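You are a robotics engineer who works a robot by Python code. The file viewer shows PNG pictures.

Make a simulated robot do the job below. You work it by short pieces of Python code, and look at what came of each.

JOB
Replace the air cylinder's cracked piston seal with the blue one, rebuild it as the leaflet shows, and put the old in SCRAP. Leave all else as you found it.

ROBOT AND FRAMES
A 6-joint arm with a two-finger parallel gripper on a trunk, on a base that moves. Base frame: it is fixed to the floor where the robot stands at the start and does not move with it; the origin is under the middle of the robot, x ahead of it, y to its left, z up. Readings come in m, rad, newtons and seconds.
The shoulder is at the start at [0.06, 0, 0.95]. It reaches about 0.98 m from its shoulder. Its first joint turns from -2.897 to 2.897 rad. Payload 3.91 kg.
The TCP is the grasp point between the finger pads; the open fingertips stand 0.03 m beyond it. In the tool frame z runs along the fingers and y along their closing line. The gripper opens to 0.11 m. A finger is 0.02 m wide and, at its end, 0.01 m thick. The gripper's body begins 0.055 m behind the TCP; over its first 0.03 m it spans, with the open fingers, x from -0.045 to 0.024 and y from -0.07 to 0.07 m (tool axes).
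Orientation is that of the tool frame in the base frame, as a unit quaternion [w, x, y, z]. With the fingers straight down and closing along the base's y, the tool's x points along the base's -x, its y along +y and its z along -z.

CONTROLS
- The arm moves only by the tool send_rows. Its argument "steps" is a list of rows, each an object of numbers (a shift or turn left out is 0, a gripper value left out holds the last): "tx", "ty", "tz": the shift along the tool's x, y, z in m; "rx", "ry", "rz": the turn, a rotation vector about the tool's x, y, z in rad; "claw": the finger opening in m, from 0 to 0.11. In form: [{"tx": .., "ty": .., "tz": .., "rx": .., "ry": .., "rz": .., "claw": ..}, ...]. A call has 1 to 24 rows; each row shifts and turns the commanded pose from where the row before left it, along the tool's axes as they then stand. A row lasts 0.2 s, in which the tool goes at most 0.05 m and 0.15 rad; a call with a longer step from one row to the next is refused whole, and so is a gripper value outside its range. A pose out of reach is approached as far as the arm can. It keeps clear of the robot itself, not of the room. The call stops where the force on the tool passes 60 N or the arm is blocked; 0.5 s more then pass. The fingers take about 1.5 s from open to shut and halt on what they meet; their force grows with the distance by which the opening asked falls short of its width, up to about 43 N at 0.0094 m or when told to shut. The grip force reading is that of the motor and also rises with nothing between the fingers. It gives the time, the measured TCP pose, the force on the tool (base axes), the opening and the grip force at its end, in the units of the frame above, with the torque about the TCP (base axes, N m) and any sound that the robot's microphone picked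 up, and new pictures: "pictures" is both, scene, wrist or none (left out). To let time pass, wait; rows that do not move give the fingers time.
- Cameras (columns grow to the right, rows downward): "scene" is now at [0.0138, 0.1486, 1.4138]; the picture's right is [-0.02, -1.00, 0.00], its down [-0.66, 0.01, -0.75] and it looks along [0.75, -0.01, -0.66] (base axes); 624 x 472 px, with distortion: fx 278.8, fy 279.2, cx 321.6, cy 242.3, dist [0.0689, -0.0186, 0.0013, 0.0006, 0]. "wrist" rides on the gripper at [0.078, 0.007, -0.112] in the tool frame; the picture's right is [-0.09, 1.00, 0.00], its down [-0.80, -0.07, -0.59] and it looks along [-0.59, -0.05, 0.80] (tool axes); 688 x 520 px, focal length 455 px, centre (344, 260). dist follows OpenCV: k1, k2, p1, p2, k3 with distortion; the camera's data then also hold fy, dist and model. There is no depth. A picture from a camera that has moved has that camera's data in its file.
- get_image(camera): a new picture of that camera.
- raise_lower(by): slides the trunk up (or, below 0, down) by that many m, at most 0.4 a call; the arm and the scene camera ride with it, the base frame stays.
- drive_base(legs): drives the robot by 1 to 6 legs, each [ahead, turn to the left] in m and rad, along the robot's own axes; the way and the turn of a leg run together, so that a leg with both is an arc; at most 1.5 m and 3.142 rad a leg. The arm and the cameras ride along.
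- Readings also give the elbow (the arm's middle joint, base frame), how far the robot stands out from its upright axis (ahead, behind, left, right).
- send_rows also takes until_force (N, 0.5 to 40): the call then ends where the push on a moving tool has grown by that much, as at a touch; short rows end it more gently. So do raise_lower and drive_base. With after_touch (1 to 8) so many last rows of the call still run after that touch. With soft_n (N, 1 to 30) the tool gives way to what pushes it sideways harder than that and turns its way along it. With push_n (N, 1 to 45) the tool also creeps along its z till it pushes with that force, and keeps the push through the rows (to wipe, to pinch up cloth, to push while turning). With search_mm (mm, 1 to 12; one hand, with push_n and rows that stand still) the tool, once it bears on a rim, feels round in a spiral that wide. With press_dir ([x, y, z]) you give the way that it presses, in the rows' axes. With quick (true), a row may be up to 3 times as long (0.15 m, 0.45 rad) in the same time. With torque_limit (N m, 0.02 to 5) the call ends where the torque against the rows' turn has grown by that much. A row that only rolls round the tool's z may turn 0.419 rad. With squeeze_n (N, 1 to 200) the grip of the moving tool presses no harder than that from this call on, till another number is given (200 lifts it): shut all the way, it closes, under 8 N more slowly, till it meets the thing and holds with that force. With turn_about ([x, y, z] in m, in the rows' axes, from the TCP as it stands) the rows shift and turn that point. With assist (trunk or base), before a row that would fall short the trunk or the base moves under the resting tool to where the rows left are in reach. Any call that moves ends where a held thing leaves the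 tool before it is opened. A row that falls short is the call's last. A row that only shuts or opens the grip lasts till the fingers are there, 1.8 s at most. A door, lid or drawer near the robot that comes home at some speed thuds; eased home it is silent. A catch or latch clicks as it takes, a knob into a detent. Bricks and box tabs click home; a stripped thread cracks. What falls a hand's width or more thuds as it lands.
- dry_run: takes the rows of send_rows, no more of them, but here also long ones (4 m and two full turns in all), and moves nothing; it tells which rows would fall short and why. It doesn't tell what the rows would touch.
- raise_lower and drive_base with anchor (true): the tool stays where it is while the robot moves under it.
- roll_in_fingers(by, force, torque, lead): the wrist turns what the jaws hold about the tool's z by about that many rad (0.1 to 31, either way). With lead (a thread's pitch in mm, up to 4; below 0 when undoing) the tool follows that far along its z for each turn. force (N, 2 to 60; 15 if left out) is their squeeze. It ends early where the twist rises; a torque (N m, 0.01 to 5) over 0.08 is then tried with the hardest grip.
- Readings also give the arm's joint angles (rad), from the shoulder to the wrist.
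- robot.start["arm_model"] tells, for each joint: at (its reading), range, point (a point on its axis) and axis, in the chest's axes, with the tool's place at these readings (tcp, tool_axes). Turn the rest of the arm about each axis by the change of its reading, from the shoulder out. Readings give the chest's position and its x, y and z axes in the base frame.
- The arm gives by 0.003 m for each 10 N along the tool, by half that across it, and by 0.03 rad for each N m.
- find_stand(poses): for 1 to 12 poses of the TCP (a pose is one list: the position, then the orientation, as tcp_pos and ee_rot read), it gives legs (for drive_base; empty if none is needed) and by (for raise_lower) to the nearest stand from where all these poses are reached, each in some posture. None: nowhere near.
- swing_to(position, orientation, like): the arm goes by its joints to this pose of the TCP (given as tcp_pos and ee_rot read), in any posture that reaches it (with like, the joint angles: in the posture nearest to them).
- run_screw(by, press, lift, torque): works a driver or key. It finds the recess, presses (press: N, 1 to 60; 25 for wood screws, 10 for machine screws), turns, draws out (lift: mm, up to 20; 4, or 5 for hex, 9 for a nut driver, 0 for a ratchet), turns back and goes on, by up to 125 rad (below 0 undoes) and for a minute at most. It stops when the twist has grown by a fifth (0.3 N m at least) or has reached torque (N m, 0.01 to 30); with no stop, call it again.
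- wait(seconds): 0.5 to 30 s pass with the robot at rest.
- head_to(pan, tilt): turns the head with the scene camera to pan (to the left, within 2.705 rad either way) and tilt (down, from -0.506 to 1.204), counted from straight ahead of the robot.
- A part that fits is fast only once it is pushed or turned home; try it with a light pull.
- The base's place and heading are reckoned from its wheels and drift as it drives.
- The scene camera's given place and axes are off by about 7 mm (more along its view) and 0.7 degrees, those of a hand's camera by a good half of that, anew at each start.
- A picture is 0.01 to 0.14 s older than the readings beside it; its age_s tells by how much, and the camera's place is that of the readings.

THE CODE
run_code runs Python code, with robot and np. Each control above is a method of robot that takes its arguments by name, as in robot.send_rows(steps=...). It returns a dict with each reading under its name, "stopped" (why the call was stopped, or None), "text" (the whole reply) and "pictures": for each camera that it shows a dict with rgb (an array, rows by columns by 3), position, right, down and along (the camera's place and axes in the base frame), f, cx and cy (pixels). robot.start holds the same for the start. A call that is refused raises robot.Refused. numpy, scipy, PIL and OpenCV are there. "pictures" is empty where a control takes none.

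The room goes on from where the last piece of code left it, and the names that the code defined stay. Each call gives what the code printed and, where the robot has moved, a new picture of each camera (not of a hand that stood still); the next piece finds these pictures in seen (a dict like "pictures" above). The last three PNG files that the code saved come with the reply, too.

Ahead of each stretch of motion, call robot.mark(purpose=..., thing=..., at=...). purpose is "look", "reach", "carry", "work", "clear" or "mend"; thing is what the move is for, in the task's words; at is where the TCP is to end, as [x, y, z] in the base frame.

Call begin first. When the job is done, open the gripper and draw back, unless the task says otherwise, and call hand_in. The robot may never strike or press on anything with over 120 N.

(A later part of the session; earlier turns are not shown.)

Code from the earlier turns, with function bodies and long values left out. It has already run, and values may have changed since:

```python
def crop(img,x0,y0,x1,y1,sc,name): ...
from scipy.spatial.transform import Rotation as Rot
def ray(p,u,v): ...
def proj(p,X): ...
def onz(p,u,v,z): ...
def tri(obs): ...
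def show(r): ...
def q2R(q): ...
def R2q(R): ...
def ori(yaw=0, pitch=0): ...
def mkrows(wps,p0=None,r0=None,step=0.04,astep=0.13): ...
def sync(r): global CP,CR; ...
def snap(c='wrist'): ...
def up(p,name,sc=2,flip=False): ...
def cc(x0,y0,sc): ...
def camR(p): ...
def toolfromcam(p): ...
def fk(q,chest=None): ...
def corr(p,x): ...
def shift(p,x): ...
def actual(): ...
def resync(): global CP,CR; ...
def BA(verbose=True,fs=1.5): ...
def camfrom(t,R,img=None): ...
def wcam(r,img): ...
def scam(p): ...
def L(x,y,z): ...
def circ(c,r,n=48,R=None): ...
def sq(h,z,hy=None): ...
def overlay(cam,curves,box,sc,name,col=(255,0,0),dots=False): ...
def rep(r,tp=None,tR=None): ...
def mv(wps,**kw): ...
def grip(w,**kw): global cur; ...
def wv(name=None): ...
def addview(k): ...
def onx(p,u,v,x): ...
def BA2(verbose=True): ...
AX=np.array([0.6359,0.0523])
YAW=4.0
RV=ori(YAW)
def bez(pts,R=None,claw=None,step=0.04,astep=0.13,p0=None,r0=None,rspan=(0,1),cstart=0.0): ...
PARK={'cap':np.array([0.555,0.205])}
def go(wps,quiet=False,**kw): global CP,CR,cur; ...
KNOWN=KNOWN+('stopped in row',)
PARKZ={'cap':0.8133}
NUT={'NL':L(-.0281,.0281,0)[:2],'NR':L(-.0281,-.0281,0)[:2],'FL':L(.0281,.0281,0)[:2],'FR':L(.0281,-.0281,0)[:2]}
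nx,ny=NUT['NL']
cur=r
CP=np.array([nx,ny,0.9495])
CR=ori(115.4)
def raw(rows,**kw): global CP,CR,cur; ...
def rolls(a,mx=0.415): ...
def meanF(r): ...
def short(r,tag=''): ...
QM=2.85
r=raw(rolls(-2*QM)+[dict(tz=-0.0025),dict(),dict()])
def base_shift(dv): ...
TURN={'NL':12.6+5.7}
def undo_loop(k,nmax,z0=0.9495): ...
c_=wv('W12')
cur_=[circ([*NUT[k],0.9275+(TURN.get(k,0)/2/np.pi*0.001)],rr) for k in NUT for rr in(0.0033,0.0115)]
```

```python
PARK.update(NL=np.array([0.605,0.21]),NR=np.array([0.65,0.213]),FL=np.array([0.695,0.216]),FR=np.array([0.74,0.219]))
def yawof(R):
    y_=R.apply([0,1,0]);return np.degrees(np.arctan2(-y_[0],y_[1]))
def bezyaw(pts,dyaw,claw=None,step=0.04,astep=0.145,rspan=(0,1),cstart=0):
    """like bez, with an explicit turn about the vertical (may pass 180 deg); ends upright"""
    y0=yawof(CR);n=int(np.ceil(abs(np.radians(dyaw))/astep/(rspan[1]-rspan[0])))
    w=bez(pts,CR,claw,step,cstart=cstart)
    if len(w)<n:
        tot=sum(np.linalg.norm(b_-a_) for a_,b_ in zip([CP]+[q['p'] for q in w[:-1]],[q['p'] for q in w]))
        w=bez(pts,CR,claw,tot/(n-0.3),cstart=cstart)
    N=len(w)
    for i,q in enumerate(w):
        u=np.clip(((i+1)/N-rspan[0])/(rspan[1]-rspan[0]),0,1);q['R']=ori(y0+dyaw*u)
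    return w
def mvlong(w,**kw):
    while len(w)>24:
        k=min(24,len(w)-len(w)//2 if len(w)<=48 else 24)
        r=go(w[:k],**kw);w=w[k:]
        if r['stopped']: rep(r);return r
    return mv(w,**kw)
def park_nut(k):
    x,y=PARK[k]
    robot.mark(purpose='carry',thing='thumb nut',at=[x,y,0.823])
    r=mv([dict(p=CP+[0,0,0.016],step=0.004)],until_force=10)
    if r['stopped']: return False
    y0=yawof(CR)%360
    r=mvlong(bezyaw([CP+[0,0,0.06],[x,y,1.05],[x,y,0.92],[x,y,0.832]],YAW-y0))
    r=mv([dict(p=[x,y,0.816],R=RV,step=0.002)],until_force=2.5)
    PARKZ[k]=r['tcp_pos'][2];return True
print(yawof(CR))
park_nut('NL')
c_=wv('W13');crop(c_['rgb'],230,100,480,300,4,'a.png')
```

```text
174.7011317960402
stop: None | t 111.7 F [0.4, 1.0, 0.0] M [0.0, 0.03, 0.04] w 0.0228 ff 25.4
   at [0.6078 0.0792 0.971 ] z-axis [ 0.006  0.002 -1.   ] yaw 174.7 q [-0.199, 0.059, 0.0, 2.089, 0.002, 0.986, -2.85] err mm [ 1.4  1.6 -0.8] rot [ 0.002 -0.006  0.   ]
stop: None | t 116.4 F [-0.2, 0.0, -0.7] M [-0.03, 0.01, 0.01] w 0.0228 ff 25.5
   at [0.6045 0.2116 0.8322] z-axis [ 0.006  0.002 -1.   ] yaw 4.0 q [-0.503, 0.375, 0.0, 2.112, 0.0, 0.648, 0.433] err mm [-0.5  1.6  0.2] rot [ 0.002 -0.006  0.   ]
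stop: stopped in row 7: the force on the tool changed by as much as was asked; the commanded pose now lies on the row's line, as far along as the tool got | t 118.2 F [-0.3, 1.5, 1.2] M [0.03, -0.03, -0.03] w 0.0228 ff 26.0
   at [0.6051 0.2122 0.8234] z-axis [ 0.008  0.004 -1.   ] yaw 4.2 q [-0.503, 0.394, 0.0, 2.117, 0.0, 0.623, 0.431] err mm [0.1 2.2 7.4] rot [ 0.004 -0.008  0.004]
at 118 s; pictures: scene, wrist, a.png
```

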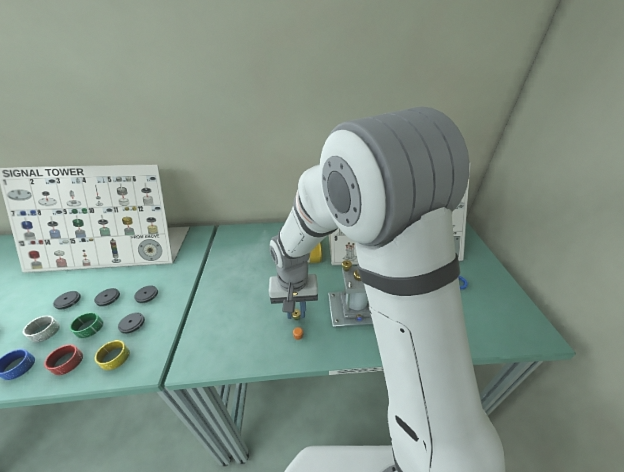

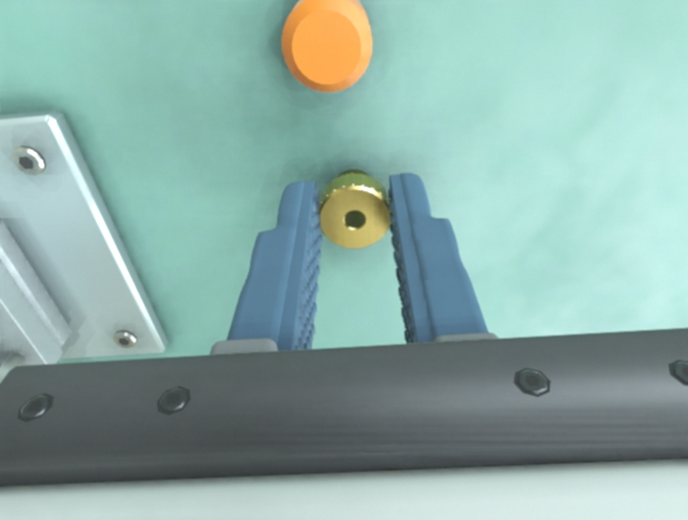

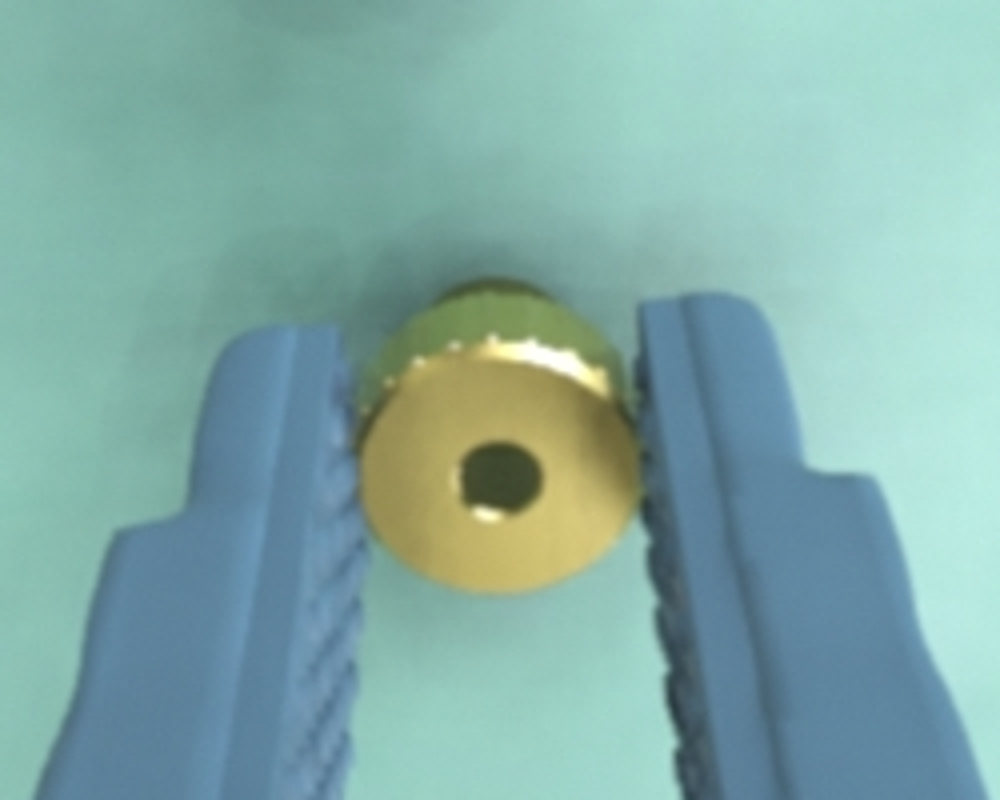

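```python
CR=Rot.from_rotvec([0.002,-0.006,0])*CR;CP=CP+[0.0003,0.0016,0]
PARKAT={'cap':np.array([0.5556,0.2047,0.8133]),'NL':np.array([0.605,0.2118,0.8234])}
SH=np.array([0.2213,0.0004])
def yaw_for(xy,q7):
    d_=np.array(xy[:2])-SH;return np.degrees(np.arctan2(d_[1],d_[0])-q7)
def reach_nut(k,prev):
    nx,ny=NUT[k];x,y=CP[:2]
    robot.mark(purpose='clear',thing=prev,at=[x,y,0.86])
    r=raw([dict(claw=0.034)])
    robot.mark(purpose='reach',thing='thumb nut',at=[nx,ny,0.9495])
    yw=yaw_for([nx,ny],QM)
    r=mvlong(bezyaw([[x,y,1.0],[x,y,1.07],[nx,ny,1.08],[nx,ny,0.985]],yw-yawof(CR),rspan=(0.08,1)))
    return r
reach_nut('FR','thumb nut')
c_=wv('W14')
cur_=[circ([*NUT[k],0.9275],rr) for k in NUT for rr in(0.0033,0.0115)]
overlay(c_,cur_,(130,0,500,300),3,'a.png')
```

```text
stop: None | t 123.9 F [0.4, 0.0, 0.2] M [0.01, 0.0, -0.04] w 0.0337 ff 0.1
   at [0.6657 0.0251 0.9838] z-axis [-0.001  0.008 -1.   ] yaw -160.1 q [-0.052, 0.171, 0.0, 1.911, 0.009, 1.061, 2.845] err mm [-0.2 -1.1 -1.2] rot [ 0.008  0.001 -0.002]
at 124 s; pictures: scene, wrist, a.png
```

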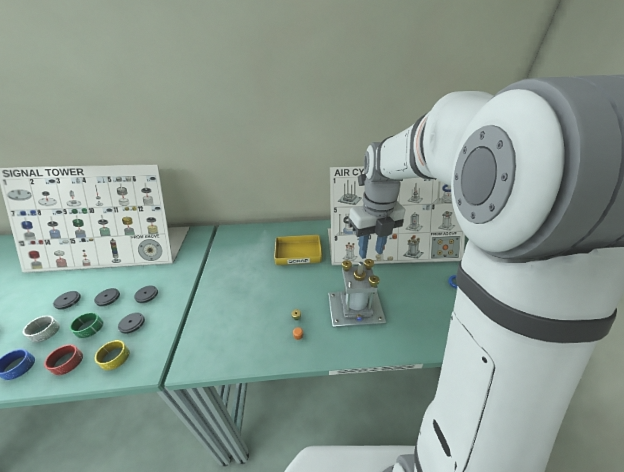

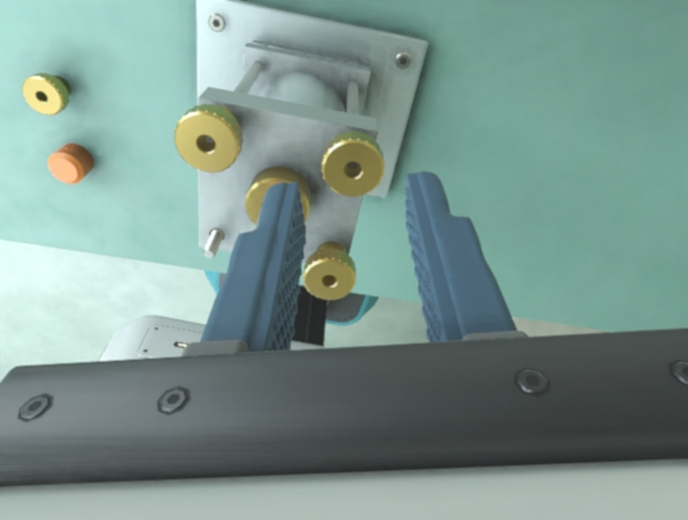

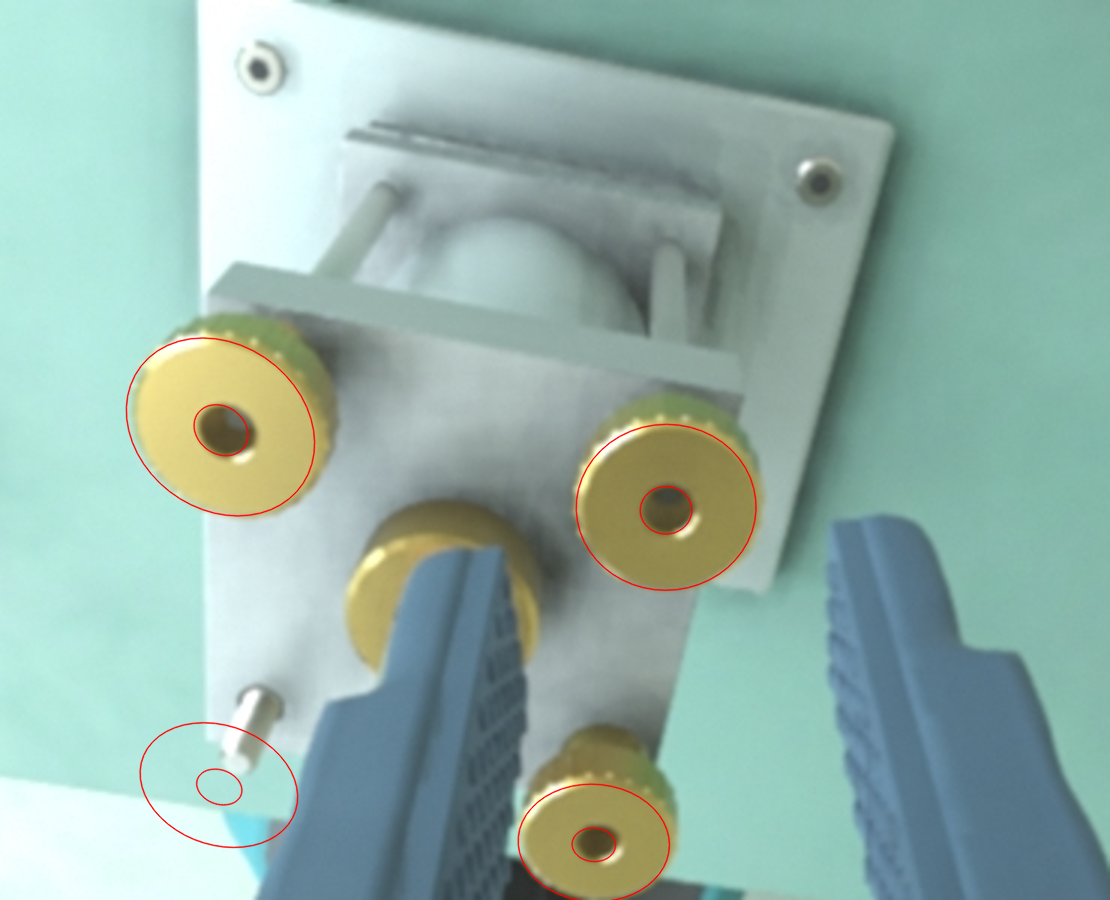

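```python
def undo_nut(k):
    nx,ny=NUT[k];TURN[k]=0
    r=mv([dict(p=[nx,ny,0.9495],claw=0.031,step=0.012)],until_force=8) if False else mv([dict(p=[nx,ny,0.9495],claw=0.031,step=0.01)])
    robot.mark(purpose='work',thing='thumb nut',at=[nx,ny,0.956])
    for i in range(5):
        if i==0: r=raw([dict(claw=0.012)])
        else:
            Fm=np.array(cur['ft_force']);dxy=np.clip(Fm[:2]*0.00015*0.5,-0.0005,0.0005)
            row=base_shift([dxy[0],dxy[1],0.0009]);row['claw']=0.031
            r=raw([dict(claw=0.031),row]+rolls(2*QM)+[dict(claw=0.017)])
        short(r,'grip')
        if r['stopped']: return False
        r=raw(rolls(-2*QM)+([dict(tz=-0.0025),dict(),dict()] if i==4 else []));TURN[k]+=2*QM;short(r,'undo %.1f'%(TURN[k]/2/np.pi))
        if r['stopped']: return False
    return meanF(r)[2]>-2.0
ok=undo_nut('FR');print(ok,CP)
c_=wv('W15');overlay(c_,[circ([*NUT['FR'],0.9275+0.006],rr) for rr in(0.0033,0.0115)],(230,100,480,300),4,'a.png')
```

```text
stop: None | t 125.2 F [0.3, -0.1, 0.4] M [-0.01, 0.02, 0.02] w 0.0306 ff 0.0
   at [0.6673 0.0271 0.9497] z-axis [-0.001  0.008 -1.   ] yaw -160.1 q [-0.054, 0.209, 0.0, 1.969, 0.009, 0.965, 2.847] err mm [1.4 0.9 0.2] rot [ 0.008  0.001 -0.002]
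grip t 125.9 p [0.6676, 0.0266, 0.9496] F [ 0.41 -1.05  0.48] M [-0.05, -0.01, 0.03] w 0.0226 ff 43.2 q7 2.845  
undo 0.9 t 129.2 p [0.6656, 0.0273, 0.9489] F [ 0.8 -0.4  0.8] M [-0.15, 0.12, -0.02] w 0.0226 ff 42.8 q7 -2.85  
grip t 133.8 p [0.6658, 0.0272, 0.9492] F [0.  0.2 0.1] M [0.02, 0.01, 0.02] w 0.0226 ff 25.8 q7 2.848  
undo 1.8 t 137.2 p [0.6669, 0.0266, 0.9515] F [2.  0.1 3.2] M [-0.02, -0.12, -0.03] w 0.0226 ff 25.6 q7 -2.854  
grip t 141.9 p [0.667, 0.0265, 0.9514] F [ 0.6 -0.7  0.3] M [-0.1, 0.01, 0.04] w 0.0227 ff 26.2 q7 2.847  
undo 2.7 t 145.2 p [0.6671, 0.0248, 0.9505] F [0.4 0.  2.7] M [0.0, 0.0, -0.06] w 0.0227 ff 25.8 q7 -2.857  
grip t 149.7 p [0.6671, 0.0247, 0.9503] F [-0.4 -0.3 -0.1] M [0.0, 0.03, -0.03] w 0.0227 ff 26.0 q7 2.845  
undo 3.6 t 153.1 p [0.6661, 0.0262, 0.9519] F [0.5 0.3 3.7] M [-0.03, 0.05, -0.02] w 0.0227 ff 25.7 q7 -2.855  
grip t 157.6 p [0.666, 0.0254, 0.9522] F [-1.5 -1.3  0.3] M [-0.02, 0.03, 0.0] w 0.0232 ff 26.5 q7 2.847  
undo 4.5 t 161.1 p [0.6661, 0.026, 0.9548] F [-0.6  -0.16 -0.56] M [0.0, 0.03, 0.01] w 0.0227 ff 26.1 q7 -2.857  
True [0.6662 0.0262 0.9556]
at 161 s; pictures: scene, wrist, a.png
```

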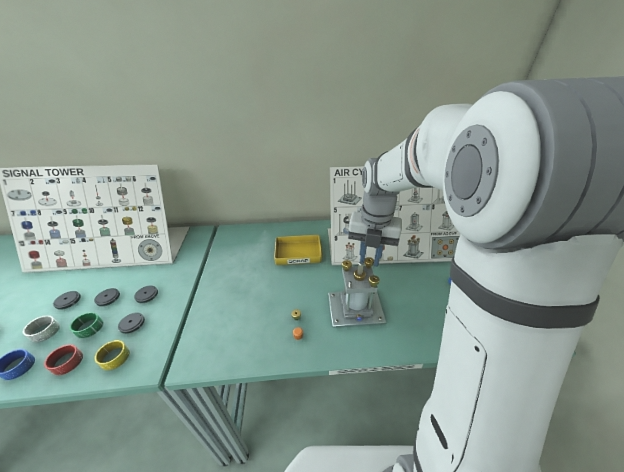

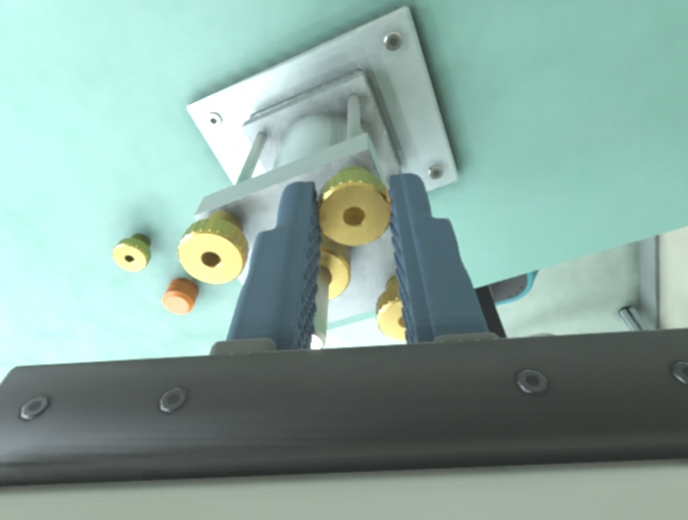

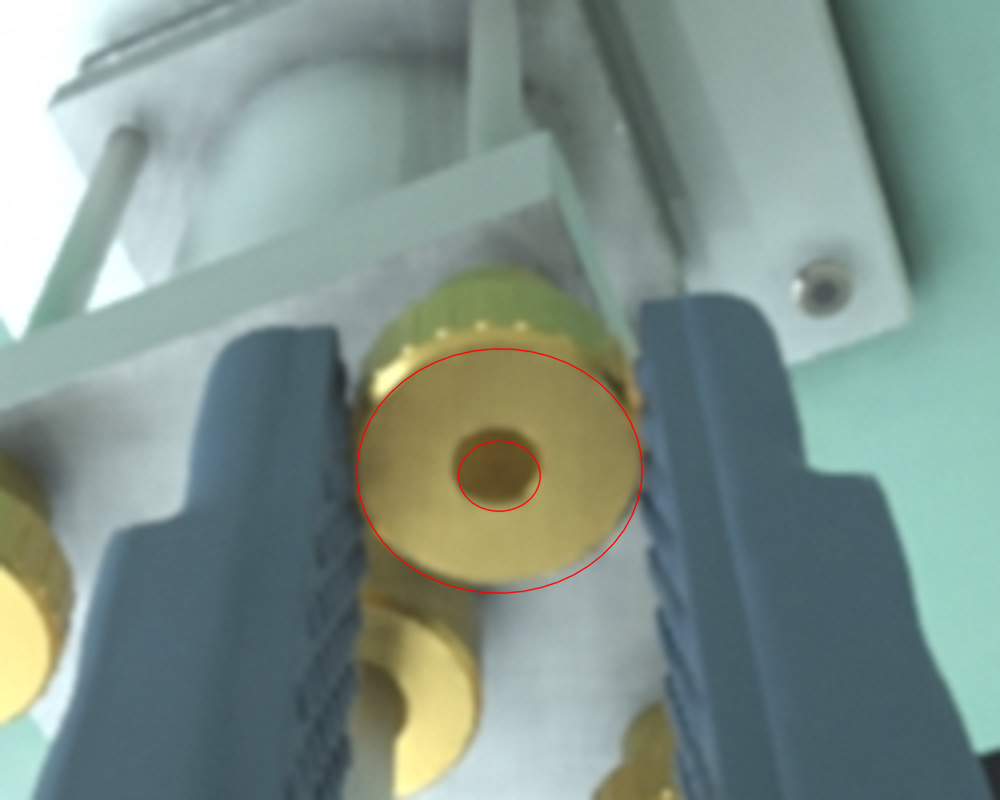

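```python
park_nut('FR');PARKAT['FR']=np.array(cur['tcp_pos'])
c_=wv();crop(c_['rgb'],230,100,480,300,3,'b.png')
reach_nut('NR','thumb nut')
c_=wv('W16')
overlay(c_,cur_,(130,0,500,300),3,'a.png')
```

```text
stop: None | t 162.4 F [-0.3, -0.1, -0.6] M [-0.01, 0.02, -0.04] w 0.0227 ff 25.9
   at [0.6658 0.0263 0.9712] z-axis [-0.001  0.008 -1.   ] yaw 166.6 q [-0.054, 0.182, 0.0, 1.936, 0.009, 1.025, -2.855] err mm [-0.4  0.1 -0.4] rot [ 0.008  0.001 -0.001]
stop: None | t 166.9 F [0.0, 0.3, -0.6] M [0.02, 0.03, 0.01] w 0.0227 ff 25.9
   at [0.7398 0.2179 0.8318] z-axis [-0.004  0.002 -1.   ] yaw 4.0 q [-0.398, 0.614, 0.0, 1.684, 0.005, 0.843, 0.326] err mm [-0.2 -1.1 -0.2] rot [0.002 0.004 0.   ]
stop: stopped in row 7: the force on the tool changed by as much as was asked; the commanded pose now lies on the row's line, as far along as the tool got | t 168.7 F [-0.5, 0.9, 1.3] M [0.0, 0.01, 0.0] w 0.0227 ff 25.6
   at [0.7387 0.22   0.823 ] z-axis [-0.004  0.002 -1.   ] yaw 4.0 q [-0.398, 0.628, 0.0, 1.688, 0.005, 0.827, 0.325] err mm [-1.3  1.   7. ] rot [0.002 0.004 0.   ]
stop: None | t 174.3 F [-0.2, 0.0, 0.3] M [-0.03, 0.01, 0.02] w 0.0342 ff 0.1
   at [0.6089 0.022  0.9834] z-axis [ 0.001  0.004 -1.   ] yaw -160.3 q [-0.054, 0.037, 0.0, 2.08, 0.003, 1.025, 2.852] err mm [-0.9 -0.3 -1.6] rot [ 0.004 -0.001 -0.004]
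at 174 s; pictures: scene, wrist, b.png, a.png
```

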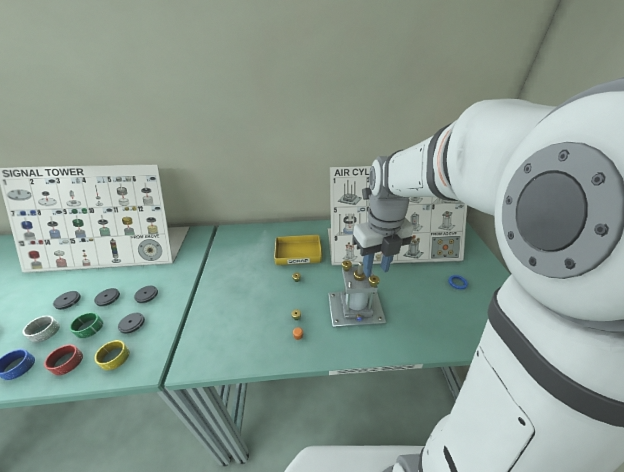

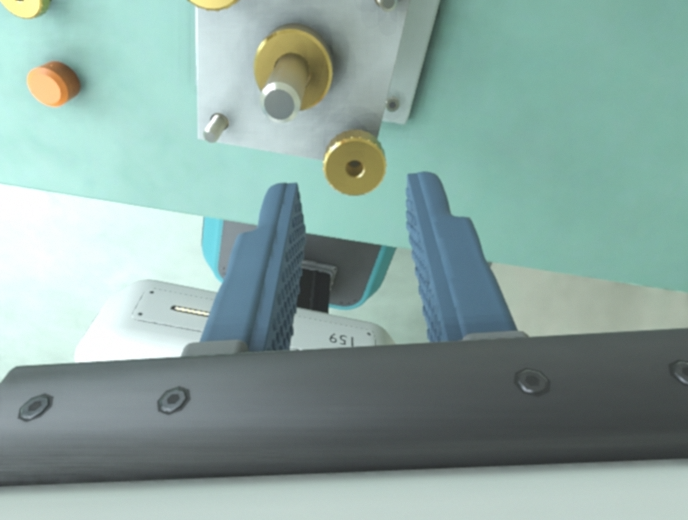

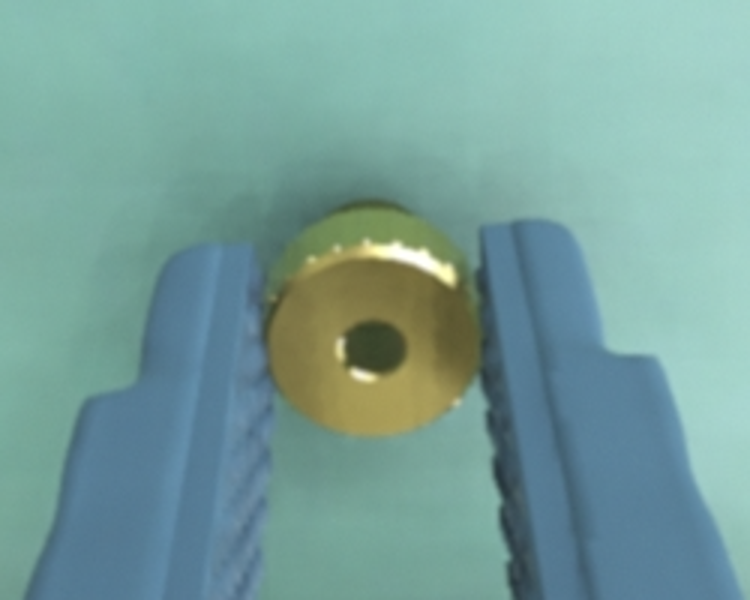

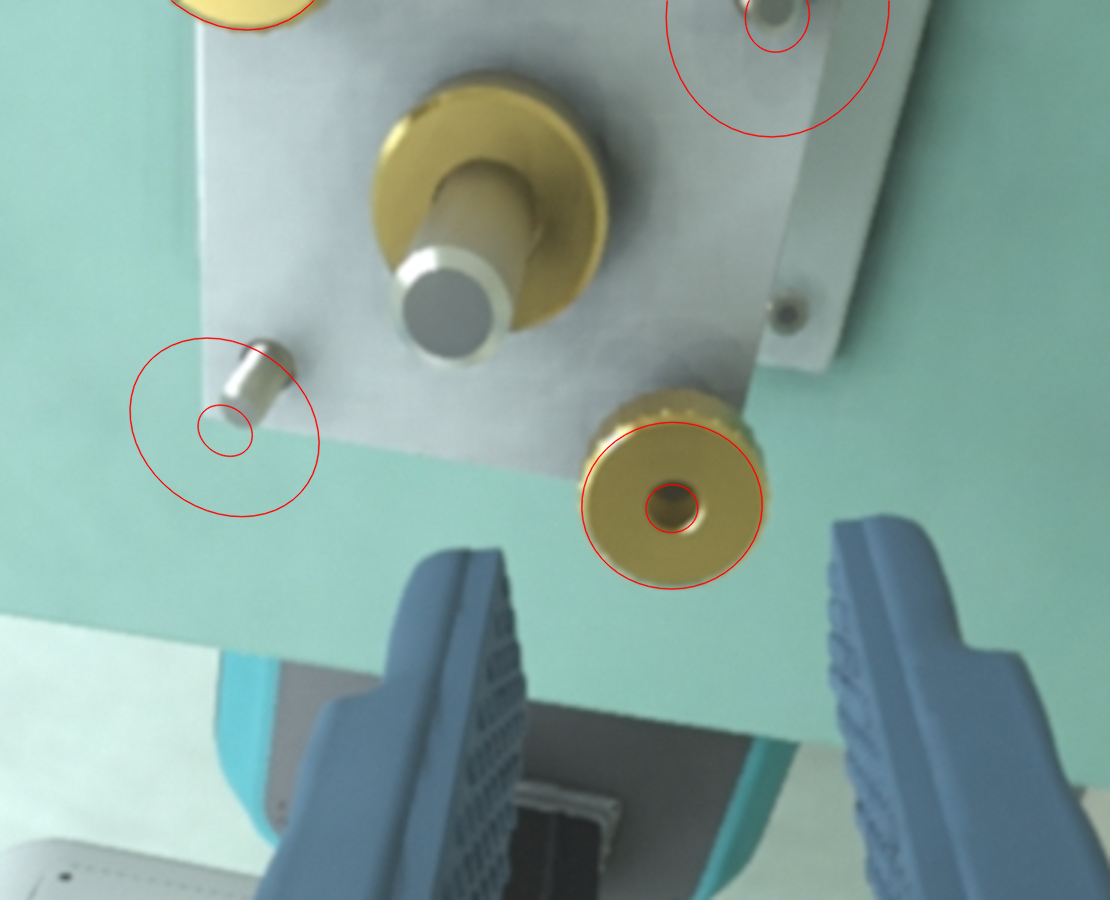

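```python
ok=undo_nut('NR');print(ok,CP)
if ok:
    park_nut('NR');PARKAT['NR']=np.array(cur['tcp_pos'])
    c_=wv();crop(c_['rgb'],230,100,480,300,3,'b.png')
```

```text
stop: None | t 175.6 F [-0.3, -0.3, -1.1] M [-0.01, -0.01, 0.04] w 0.0309 ff 0.1
   at [0.6087 0.0225 0.9492] z-axis [ 0.001  0.004 -1.   ] yaw -160.3 q [-0.056, 0.08, 0.0, 2.133, 0.002, 0.929, 2.854] err mm [-1.1  0.2 -0.3] rot [ 0.004 -0.001 -0.004]
grip t 176.4 p [0.6108, 0.0216, 0.949] F [ 0.49 -1.79  0.45] M [-0.03, 0.03, -0.03] w 0.0223 ff 43.0 q7 2.854  
undo 0.9 t 179.6 p [0.6091, 0.0226, 0.9496] F [-1.3 -4.   2.7] M [0.0, 0.0, -0.02] w 0.0223 ff 43.4 q7 -2.843  
grip t 184.8 p [0.6089, 0.0221, 0.9493] F [ 0.9 -2.5  0. ] M [0.0, 0.0, -0.01] w 0.0233 ff 24.0 q7 2.848  
undo 1.8 t 188.1 p [0.6111, 0.0216, 0.9513] F [ 0.2 -0.7  3.7] M [0.05, 0.02, -0.03] w 0.0233 ff 23.3 q7 -2.854  
grip t 192.4 p [0.6094, 0.0212, 0.9501] F [ 0.4 -2.3  0.6] M [-0.1, -0.04, 0.0] w 0.0233 ff 26.4 q7 2.847  
undo 2.7 t 195.6 p [0.6095, 0.022, 0.951] F [-0.3 -2.1  0.7] M [0.03, 0.01, -0.04] w 0.0233 ff 25.3 q7 -2.85  
grip t 200.2 p [0.6097, 0.0216, 0.9514] F [ 2.3 -2.3  0.7] M [-0.05, 0.02, -0.02] w 0.0228 ff 26.1 q7 2.855  
undo 3.6 t 203.5 p [0.6104, 0.0224, 0.9522] F [ 0.3 -0.5  3.5] M [0.01, -0.03, -0.02] w 0.0229 ff 26.2 q7 -2.854  
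grip t 207.8 p [0.6098, 0.0223, 0.9519] F [ 0.9 -1.9  1. ] M [-0.02, -0.04, -0.03] w 0.0233 ff 26.5 q7 2.848  
undo 4.5 t 211.3 p [0.609, 0.0224, 0.9537] F [ 0.16 -0.43 -0.28] M [-0.01, 0.04, 0.01] w 0.0229 ff 26.1 q7 -2.854  
True [0.6097 0.0218 0.9556]
stop: None | t 212.5 F [0.8, -0.6, -0.3] M [-0.02, -0.01, 0.02] w 0.0229 ff 25.7
   at [0.6095 0.021  0.9711] z-axis [-0.005  0.009 -1.   ] yaw 166.3 q [-0.052, 0.056, 0.0, 2.098, 0.009, 0.991, -2.854] err mm [-0.2 -0.8 -0.5] rot [ 0.009  0.005 -0.003]
stop: None | t 217.0 F [0.8, -0.6, -0.8] M [-0.01, -0.02, 0.03] w 0.0229 ff 25.7
   at [0.647  0.214  0.8318] z-axis [-0.002  0.002 -1.   ] yaw 3.8 q [-0.461, 0.452, 0.0, 1.984, 0.007, 0.707, 0.389] err mm [-3.   1.  -0.2] rot [ 0.002  0.002 -0.004]
stop: stopped in row 6: the force on the tool changed by as much as was asked; the commanded pose now lies on the row's line, as far along as the tool got | t 218.7 F [-0.7, -0.5, 1.4] M [0.02, 0.0, -0.03] w 0.0229 ff 25.5
   at [0.6487 0.2146 0.8233] z-axis [-0.     0.004 -1.   ] yaw 4.0 q [-0.459, 0.468, 0.0, 1.986, 0.007, 0.688, 0.384] err mm [-1.3  1.6  7.3] rot [0.004 0.    0.   ]
at 219 s; pictures: scene, wrist, b.png
```

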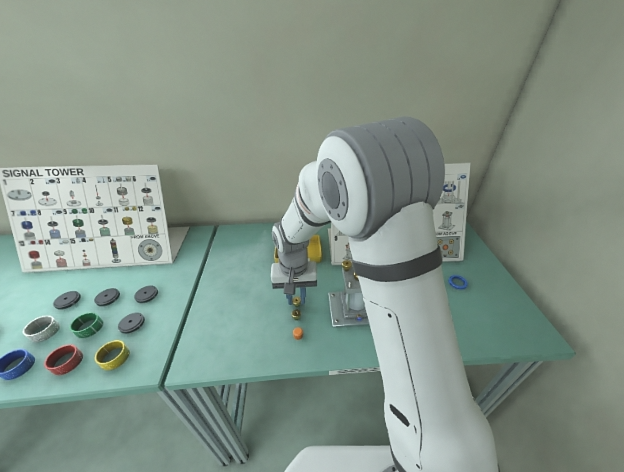

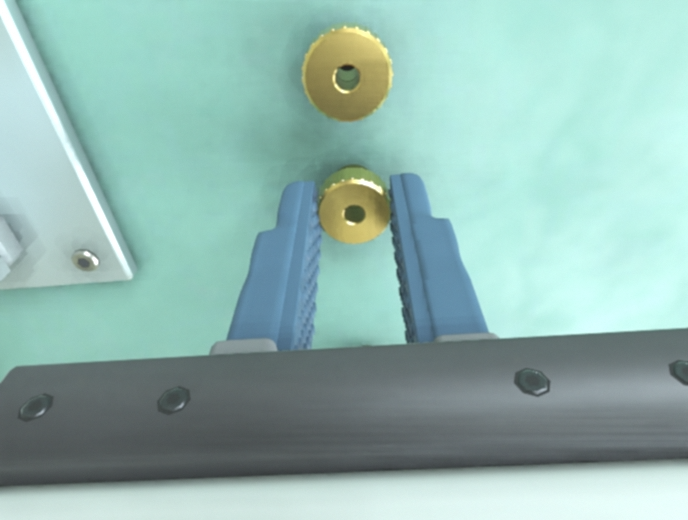

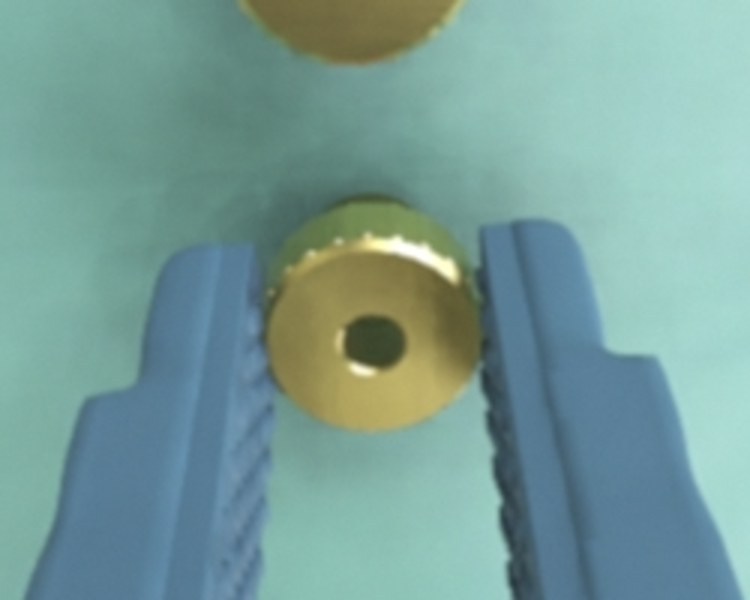

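```python
reach_nut('FL','thumb nut')
c_=wv('W17')
overlay(c_,cur_,(200,0,570,330),3,'a.png')
```

```text
stop: None | t 224.0 F [0.3, 0.1, 0.5] M [-0.04, -0.02, 0.0] w 0.034 ff 0.0
   at [0.6616 0.0825 0.9857] z-axis [-0.003  0.005 -1.   ] yaw -152.9 q [-0.183, 0.175, 0.0, 1.906, 0.007, 1.065, 2.85] err mm [-0.4  0.2  0.7] rot [ 0.005  0.003 -0.003]
at 224 s; pictures: scene, wrist, a.png
```

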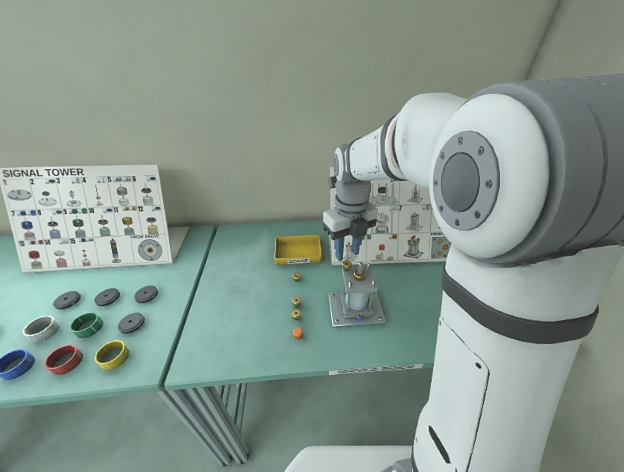

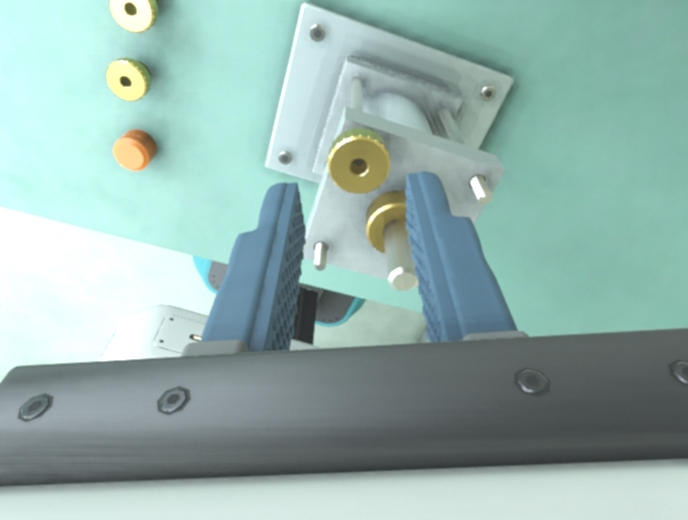

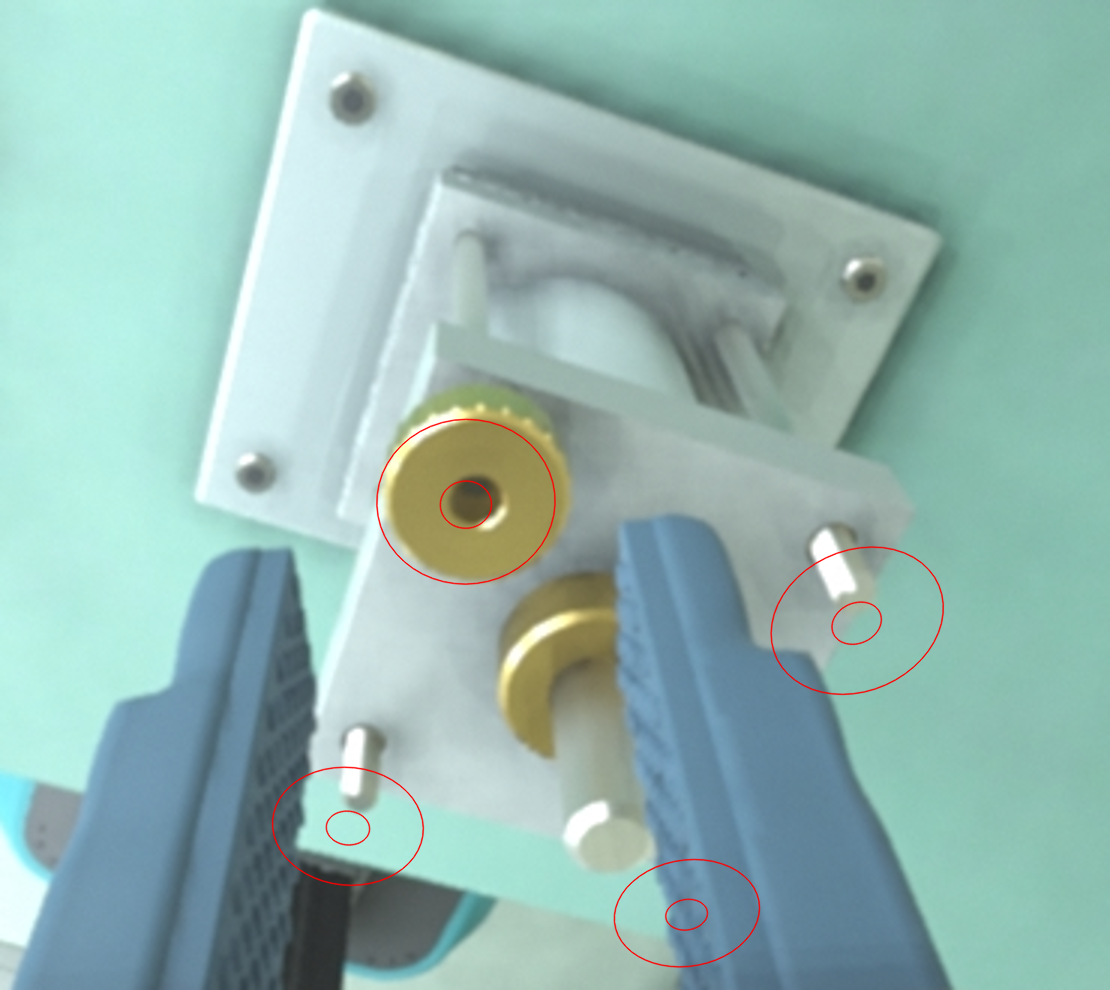

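```python
ok=undo_nut('FL');print(ok,CP)
if ok:
    park_nut('FL');PARKAT['FL']=np.array(cur['tcp_pos'])
    c_=wv('W18');crop(c_['rgb'],230,0,480,300,3,'b.png')
```

```text
stop: None | t 225.1 F [-0.4, -0.1, -0.5] M [0.0, 0.01, -0.01] w 0.031 ff 0.1
   at [0.6629 0.0826 0.9504] z-axis [-0.003  0.005 -1.   ] yaw -152.9 q [-0.183, 0.218, 0.0, 1.953, 0.005, 0.974, 2.848] err mm [0.9 0.3 0.9] rot [ 0.005  0.003 -0.003]
grip t 225.9 p [0.6633, 0.0811, 0.9485] F [ 0.76 -1.9   0.21] M [-0.04, -0.04, 0.0] w 0.0226 ff 43.5 q7 2.848  
undo 0.9 t 229.2 p [0.6628, 0.0817, 0.9505] F [ 1.5 -3.   3.6] M [-0.01, -0.03, -0.04] w 0.0226 ff 42.8 q7 -2.845  
grip t 233.9 p [0.6629, 0.082, 0.9507] F [ 0.4 -2.3 -0.5] M [-0.05, -0.07, -0.01] w 0.0227 ff 26.3 q7 2.85  
undo 1.8 t 237.2 p [0.6625, 0.0817, 0.9511] F [ 3.3 -3.1  3.3] M [-0.05, 0.0, -0.02] w 0.0226 ff 25.5 q7 -2.847  
grip t 242.3 p [0.6625, 0.0817, 0.9506] F [ 1.3 -0.6 -0.1] M [-0.04, 0.0, 0.03] w 0.0229 ff 26.2 q7 2.841  
undo 2.7 t 245.7 p [0.6623, 0.0817, 0.9514] F [ 3.  -0.2  1. ] M [-0.01, -0.04, -0.04] w 0.0225 ff 26.1 q7 -2.855  
grip t 250.0 p [0.6624, 0.0817, 0.9514] F [ 1.8 -2.2 -0.2] M [0.01, 0.0, -0.04] w 0.0231 ff 25.8 q7 2.847  
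undo 3.6 t 253.3 p [0.662, 0.0812, 0.9528] F [ 0.7 -4.4  4.3] M [-0.19, 0.03, 0.0] w 0.0229 ff 25.7 q7 -2.854  
grip t 258.0 p [0.6622, 0.0819, 0.9528] F [ 0.1 -0.4 -0.4] M [0.02, 0.0, 0.04] w 0.0229 ff 26.1 q7 2.847  
undo 4.5 t 261.5 p [0.662, 0.0824, 0.9543] F [ 0.18  0.2  -0.13] M [0.02, -0.03, 0.0] w 0.0228 ff 26.6 q7 -2.847  
True [0.6626 0.0815 0.9556]
stop: None | t 262.8 F [0.0, 0.4, -0.5] M [-0.01, -0.04, 0.01] w 0.0228 ff 26.1
   at [0.6619 0.0809 0.9719] z-axis [ 0.002 -0.    -1.   ] yaw 173.7 q [-0.183, 0.188, 0.0, 1.927, -0.002, 1.025, -2.847] err mm [-0.7 -0.6  0.3] rot [-0.    -0.002 -0.002]
stop: None | t 267.5 F [-0.5, -0.1, -0.7] M [-0.03, 0.0, 0.0] w 0.0228 ff 26.2
   at [0.6946 0.2188 0.8304] z-axis [-0.004  0.006 -1.   ] yaw 3.8 q [-0.429, 0.532, 0.0, 1.836, 0.005, 0.775, 0.361] err mm [-0.4  2.8 -1.6] rot [ 0.006  0.004 -0.004]
stop: stopped in row 6: the force on the tool changed by as much as was asked; the commanded pose now lies on the row's line, as far along as the tool got | t 269.2 F [-0.1, 0.3, 0.7] M [0.03, 0.0, 0.02] w 0.0228 ff 25.9
   at [0.6948 0.2182 0.8225] z-axis [-0.     0.006 -1.   ] yaw 3.9 q [-0.428, 0.546, 0.0, 1.841, 0.005, 0.754, 0.356] err mm [-0.2  2.2  6.5] rot [ 0.006  0.    -0.002]
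at 269 s; pictures: scene, wrist, b.png
```

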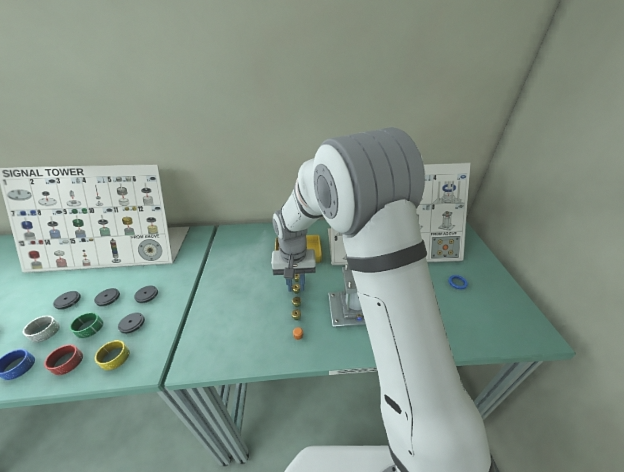

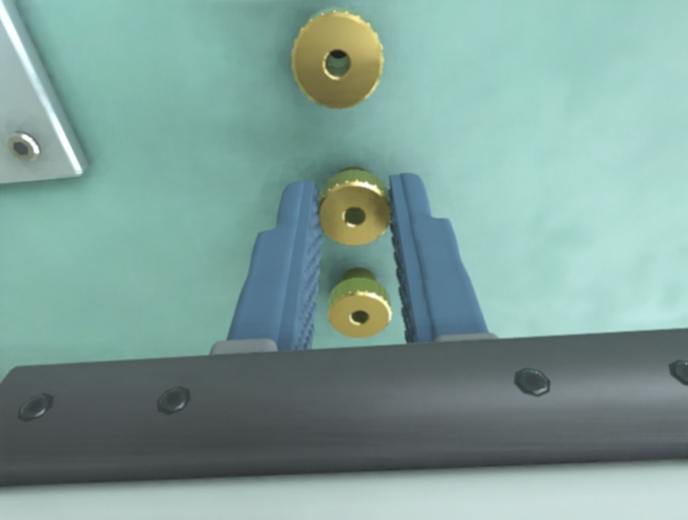

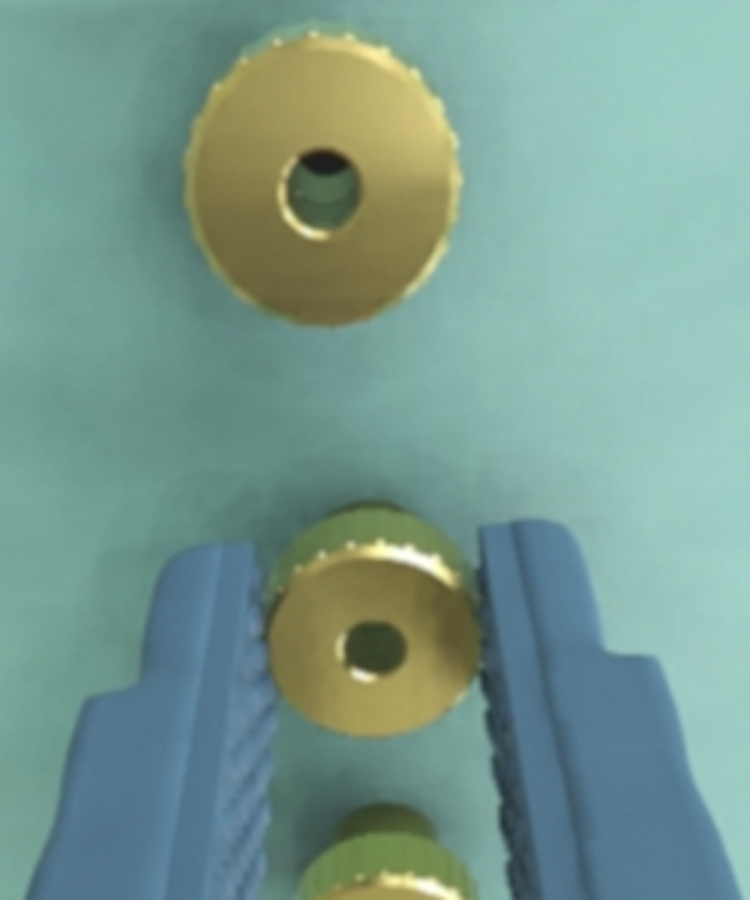

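```python
CR=Rot.from_rotvec([0.0046,0.0016,-0.002])*CR;CP=CP+[-0.0002,0.0006,-0.0002]
x,y=CP[:2]
robot.mark(purpose='clear',thing='thumb nut',at=[x,y,0.86])
r=raw([dict(claw=0.036)])
robot.mark(purpose='reach',thing='cylinder head',at=[*AX,0.9225])
r=mvlong(bez([[x,y,1.0],[x,y,1.06],[*AX,1.08],[*AX,0.985]],RV,claw=0.095,cstart=0.3))
c_=wv('W19')
cur_=[circ([*NUT[k],0.918],0.003) for k in NUT]+[sq(0.0363,0.905),circ([*AX,0.951],0.0045)]
overlay(c_,cur_,(220,20,480,280),4,'a.png')
```

```text
stop: None | t 272.5 F [-0.4, -0.3, 0.2] M [0.0, -0.04, -0.04] w 0.095 ff 0.0
   at [0.6339 0.0547 0.9846] z-axis [ 0.002  0.    -1.   ] yaw 4.0 q [-0.131, 0.098, 0.0, 2.002, 0.0, 1.04, 0.063] err mm [-2.   2.4 -0.4] rot [ 0.    -0.002  0.   ]
at 272 s; pictures: scene, wrist, a.png
```

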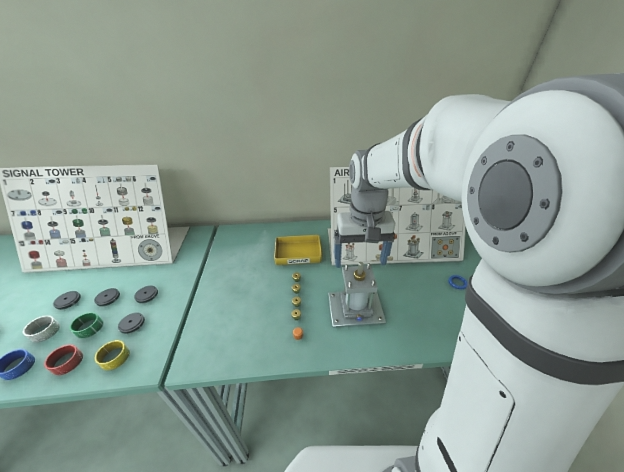

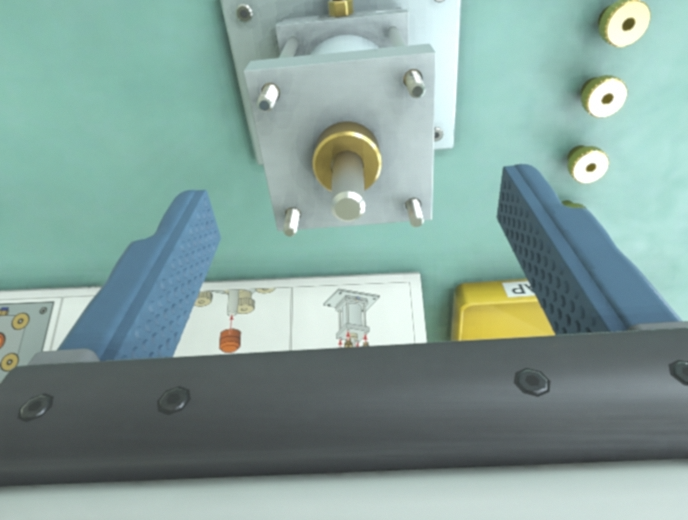

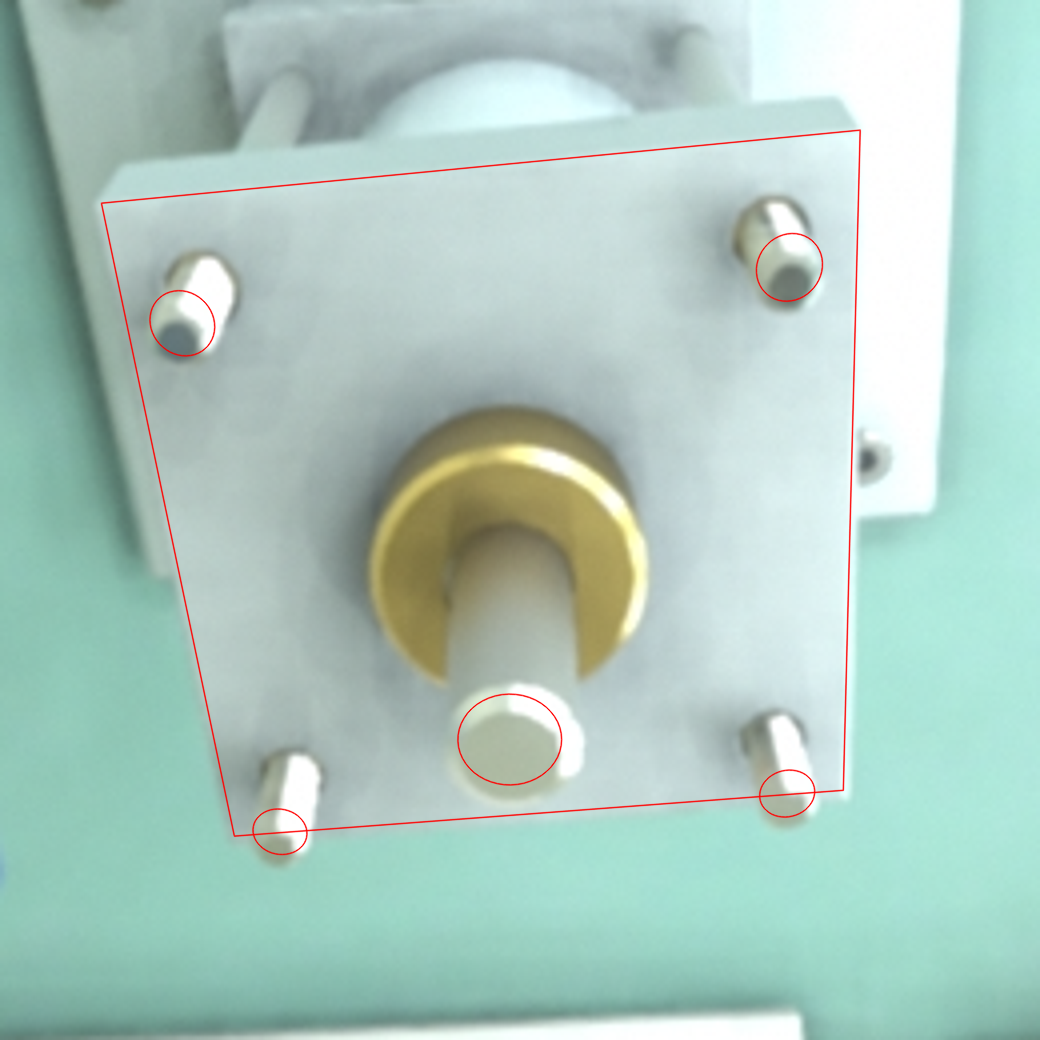

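```python
r=mv([dict(p=[*AX,0.935],R=RV,claw=0.088,step=0.02),dict(p=[*AX,0.9225],step=0.006)])
r=grip(0.063)
HEADG=(np.array(r['tcp_pos']),q2R(r['ee_rot']),CP.copy())
c_=wv('W20');overlay(c_,cur_,(170,100,540,360),3,'a.png')
```

```text
stop: None | t 274.0 F [-0.4, 0.5, 0.4] M [-0.02, -0.03, -0.04] w 0.0877 ff 0.1
   at [0.6364 0.0522 0.9244] z-axis [ 0.002  0.    -1.   ] yaw 4.0 q [-0.124, 0.182, 0.0, 2.084, 0.0, 0.874, 0.056] err mm [ 0.5 -0.1  1.9] rot [ 0.    -0.002  0.   ]
stop: None | t 274.7 F [-0.5, -0.3, 0.9] M [0.01, 0.06, 0.02] w 0.0734 ff 43.1
   at [0.6363 0.0521 0.9243] z-axis [ 0.002  0.    -1.   ] yaw 4.0 q [-0.124, 0.182, 0.0, 2.084, 0.0, 0.874, 0.056] err mm [ 0.4 -0.2  1.8] rot [ 0.    -0.002  0.   ]
   > mean force: [0.04, -0.06, 0.12]
at 275 s; pictures: scene, wrist, a.png
```

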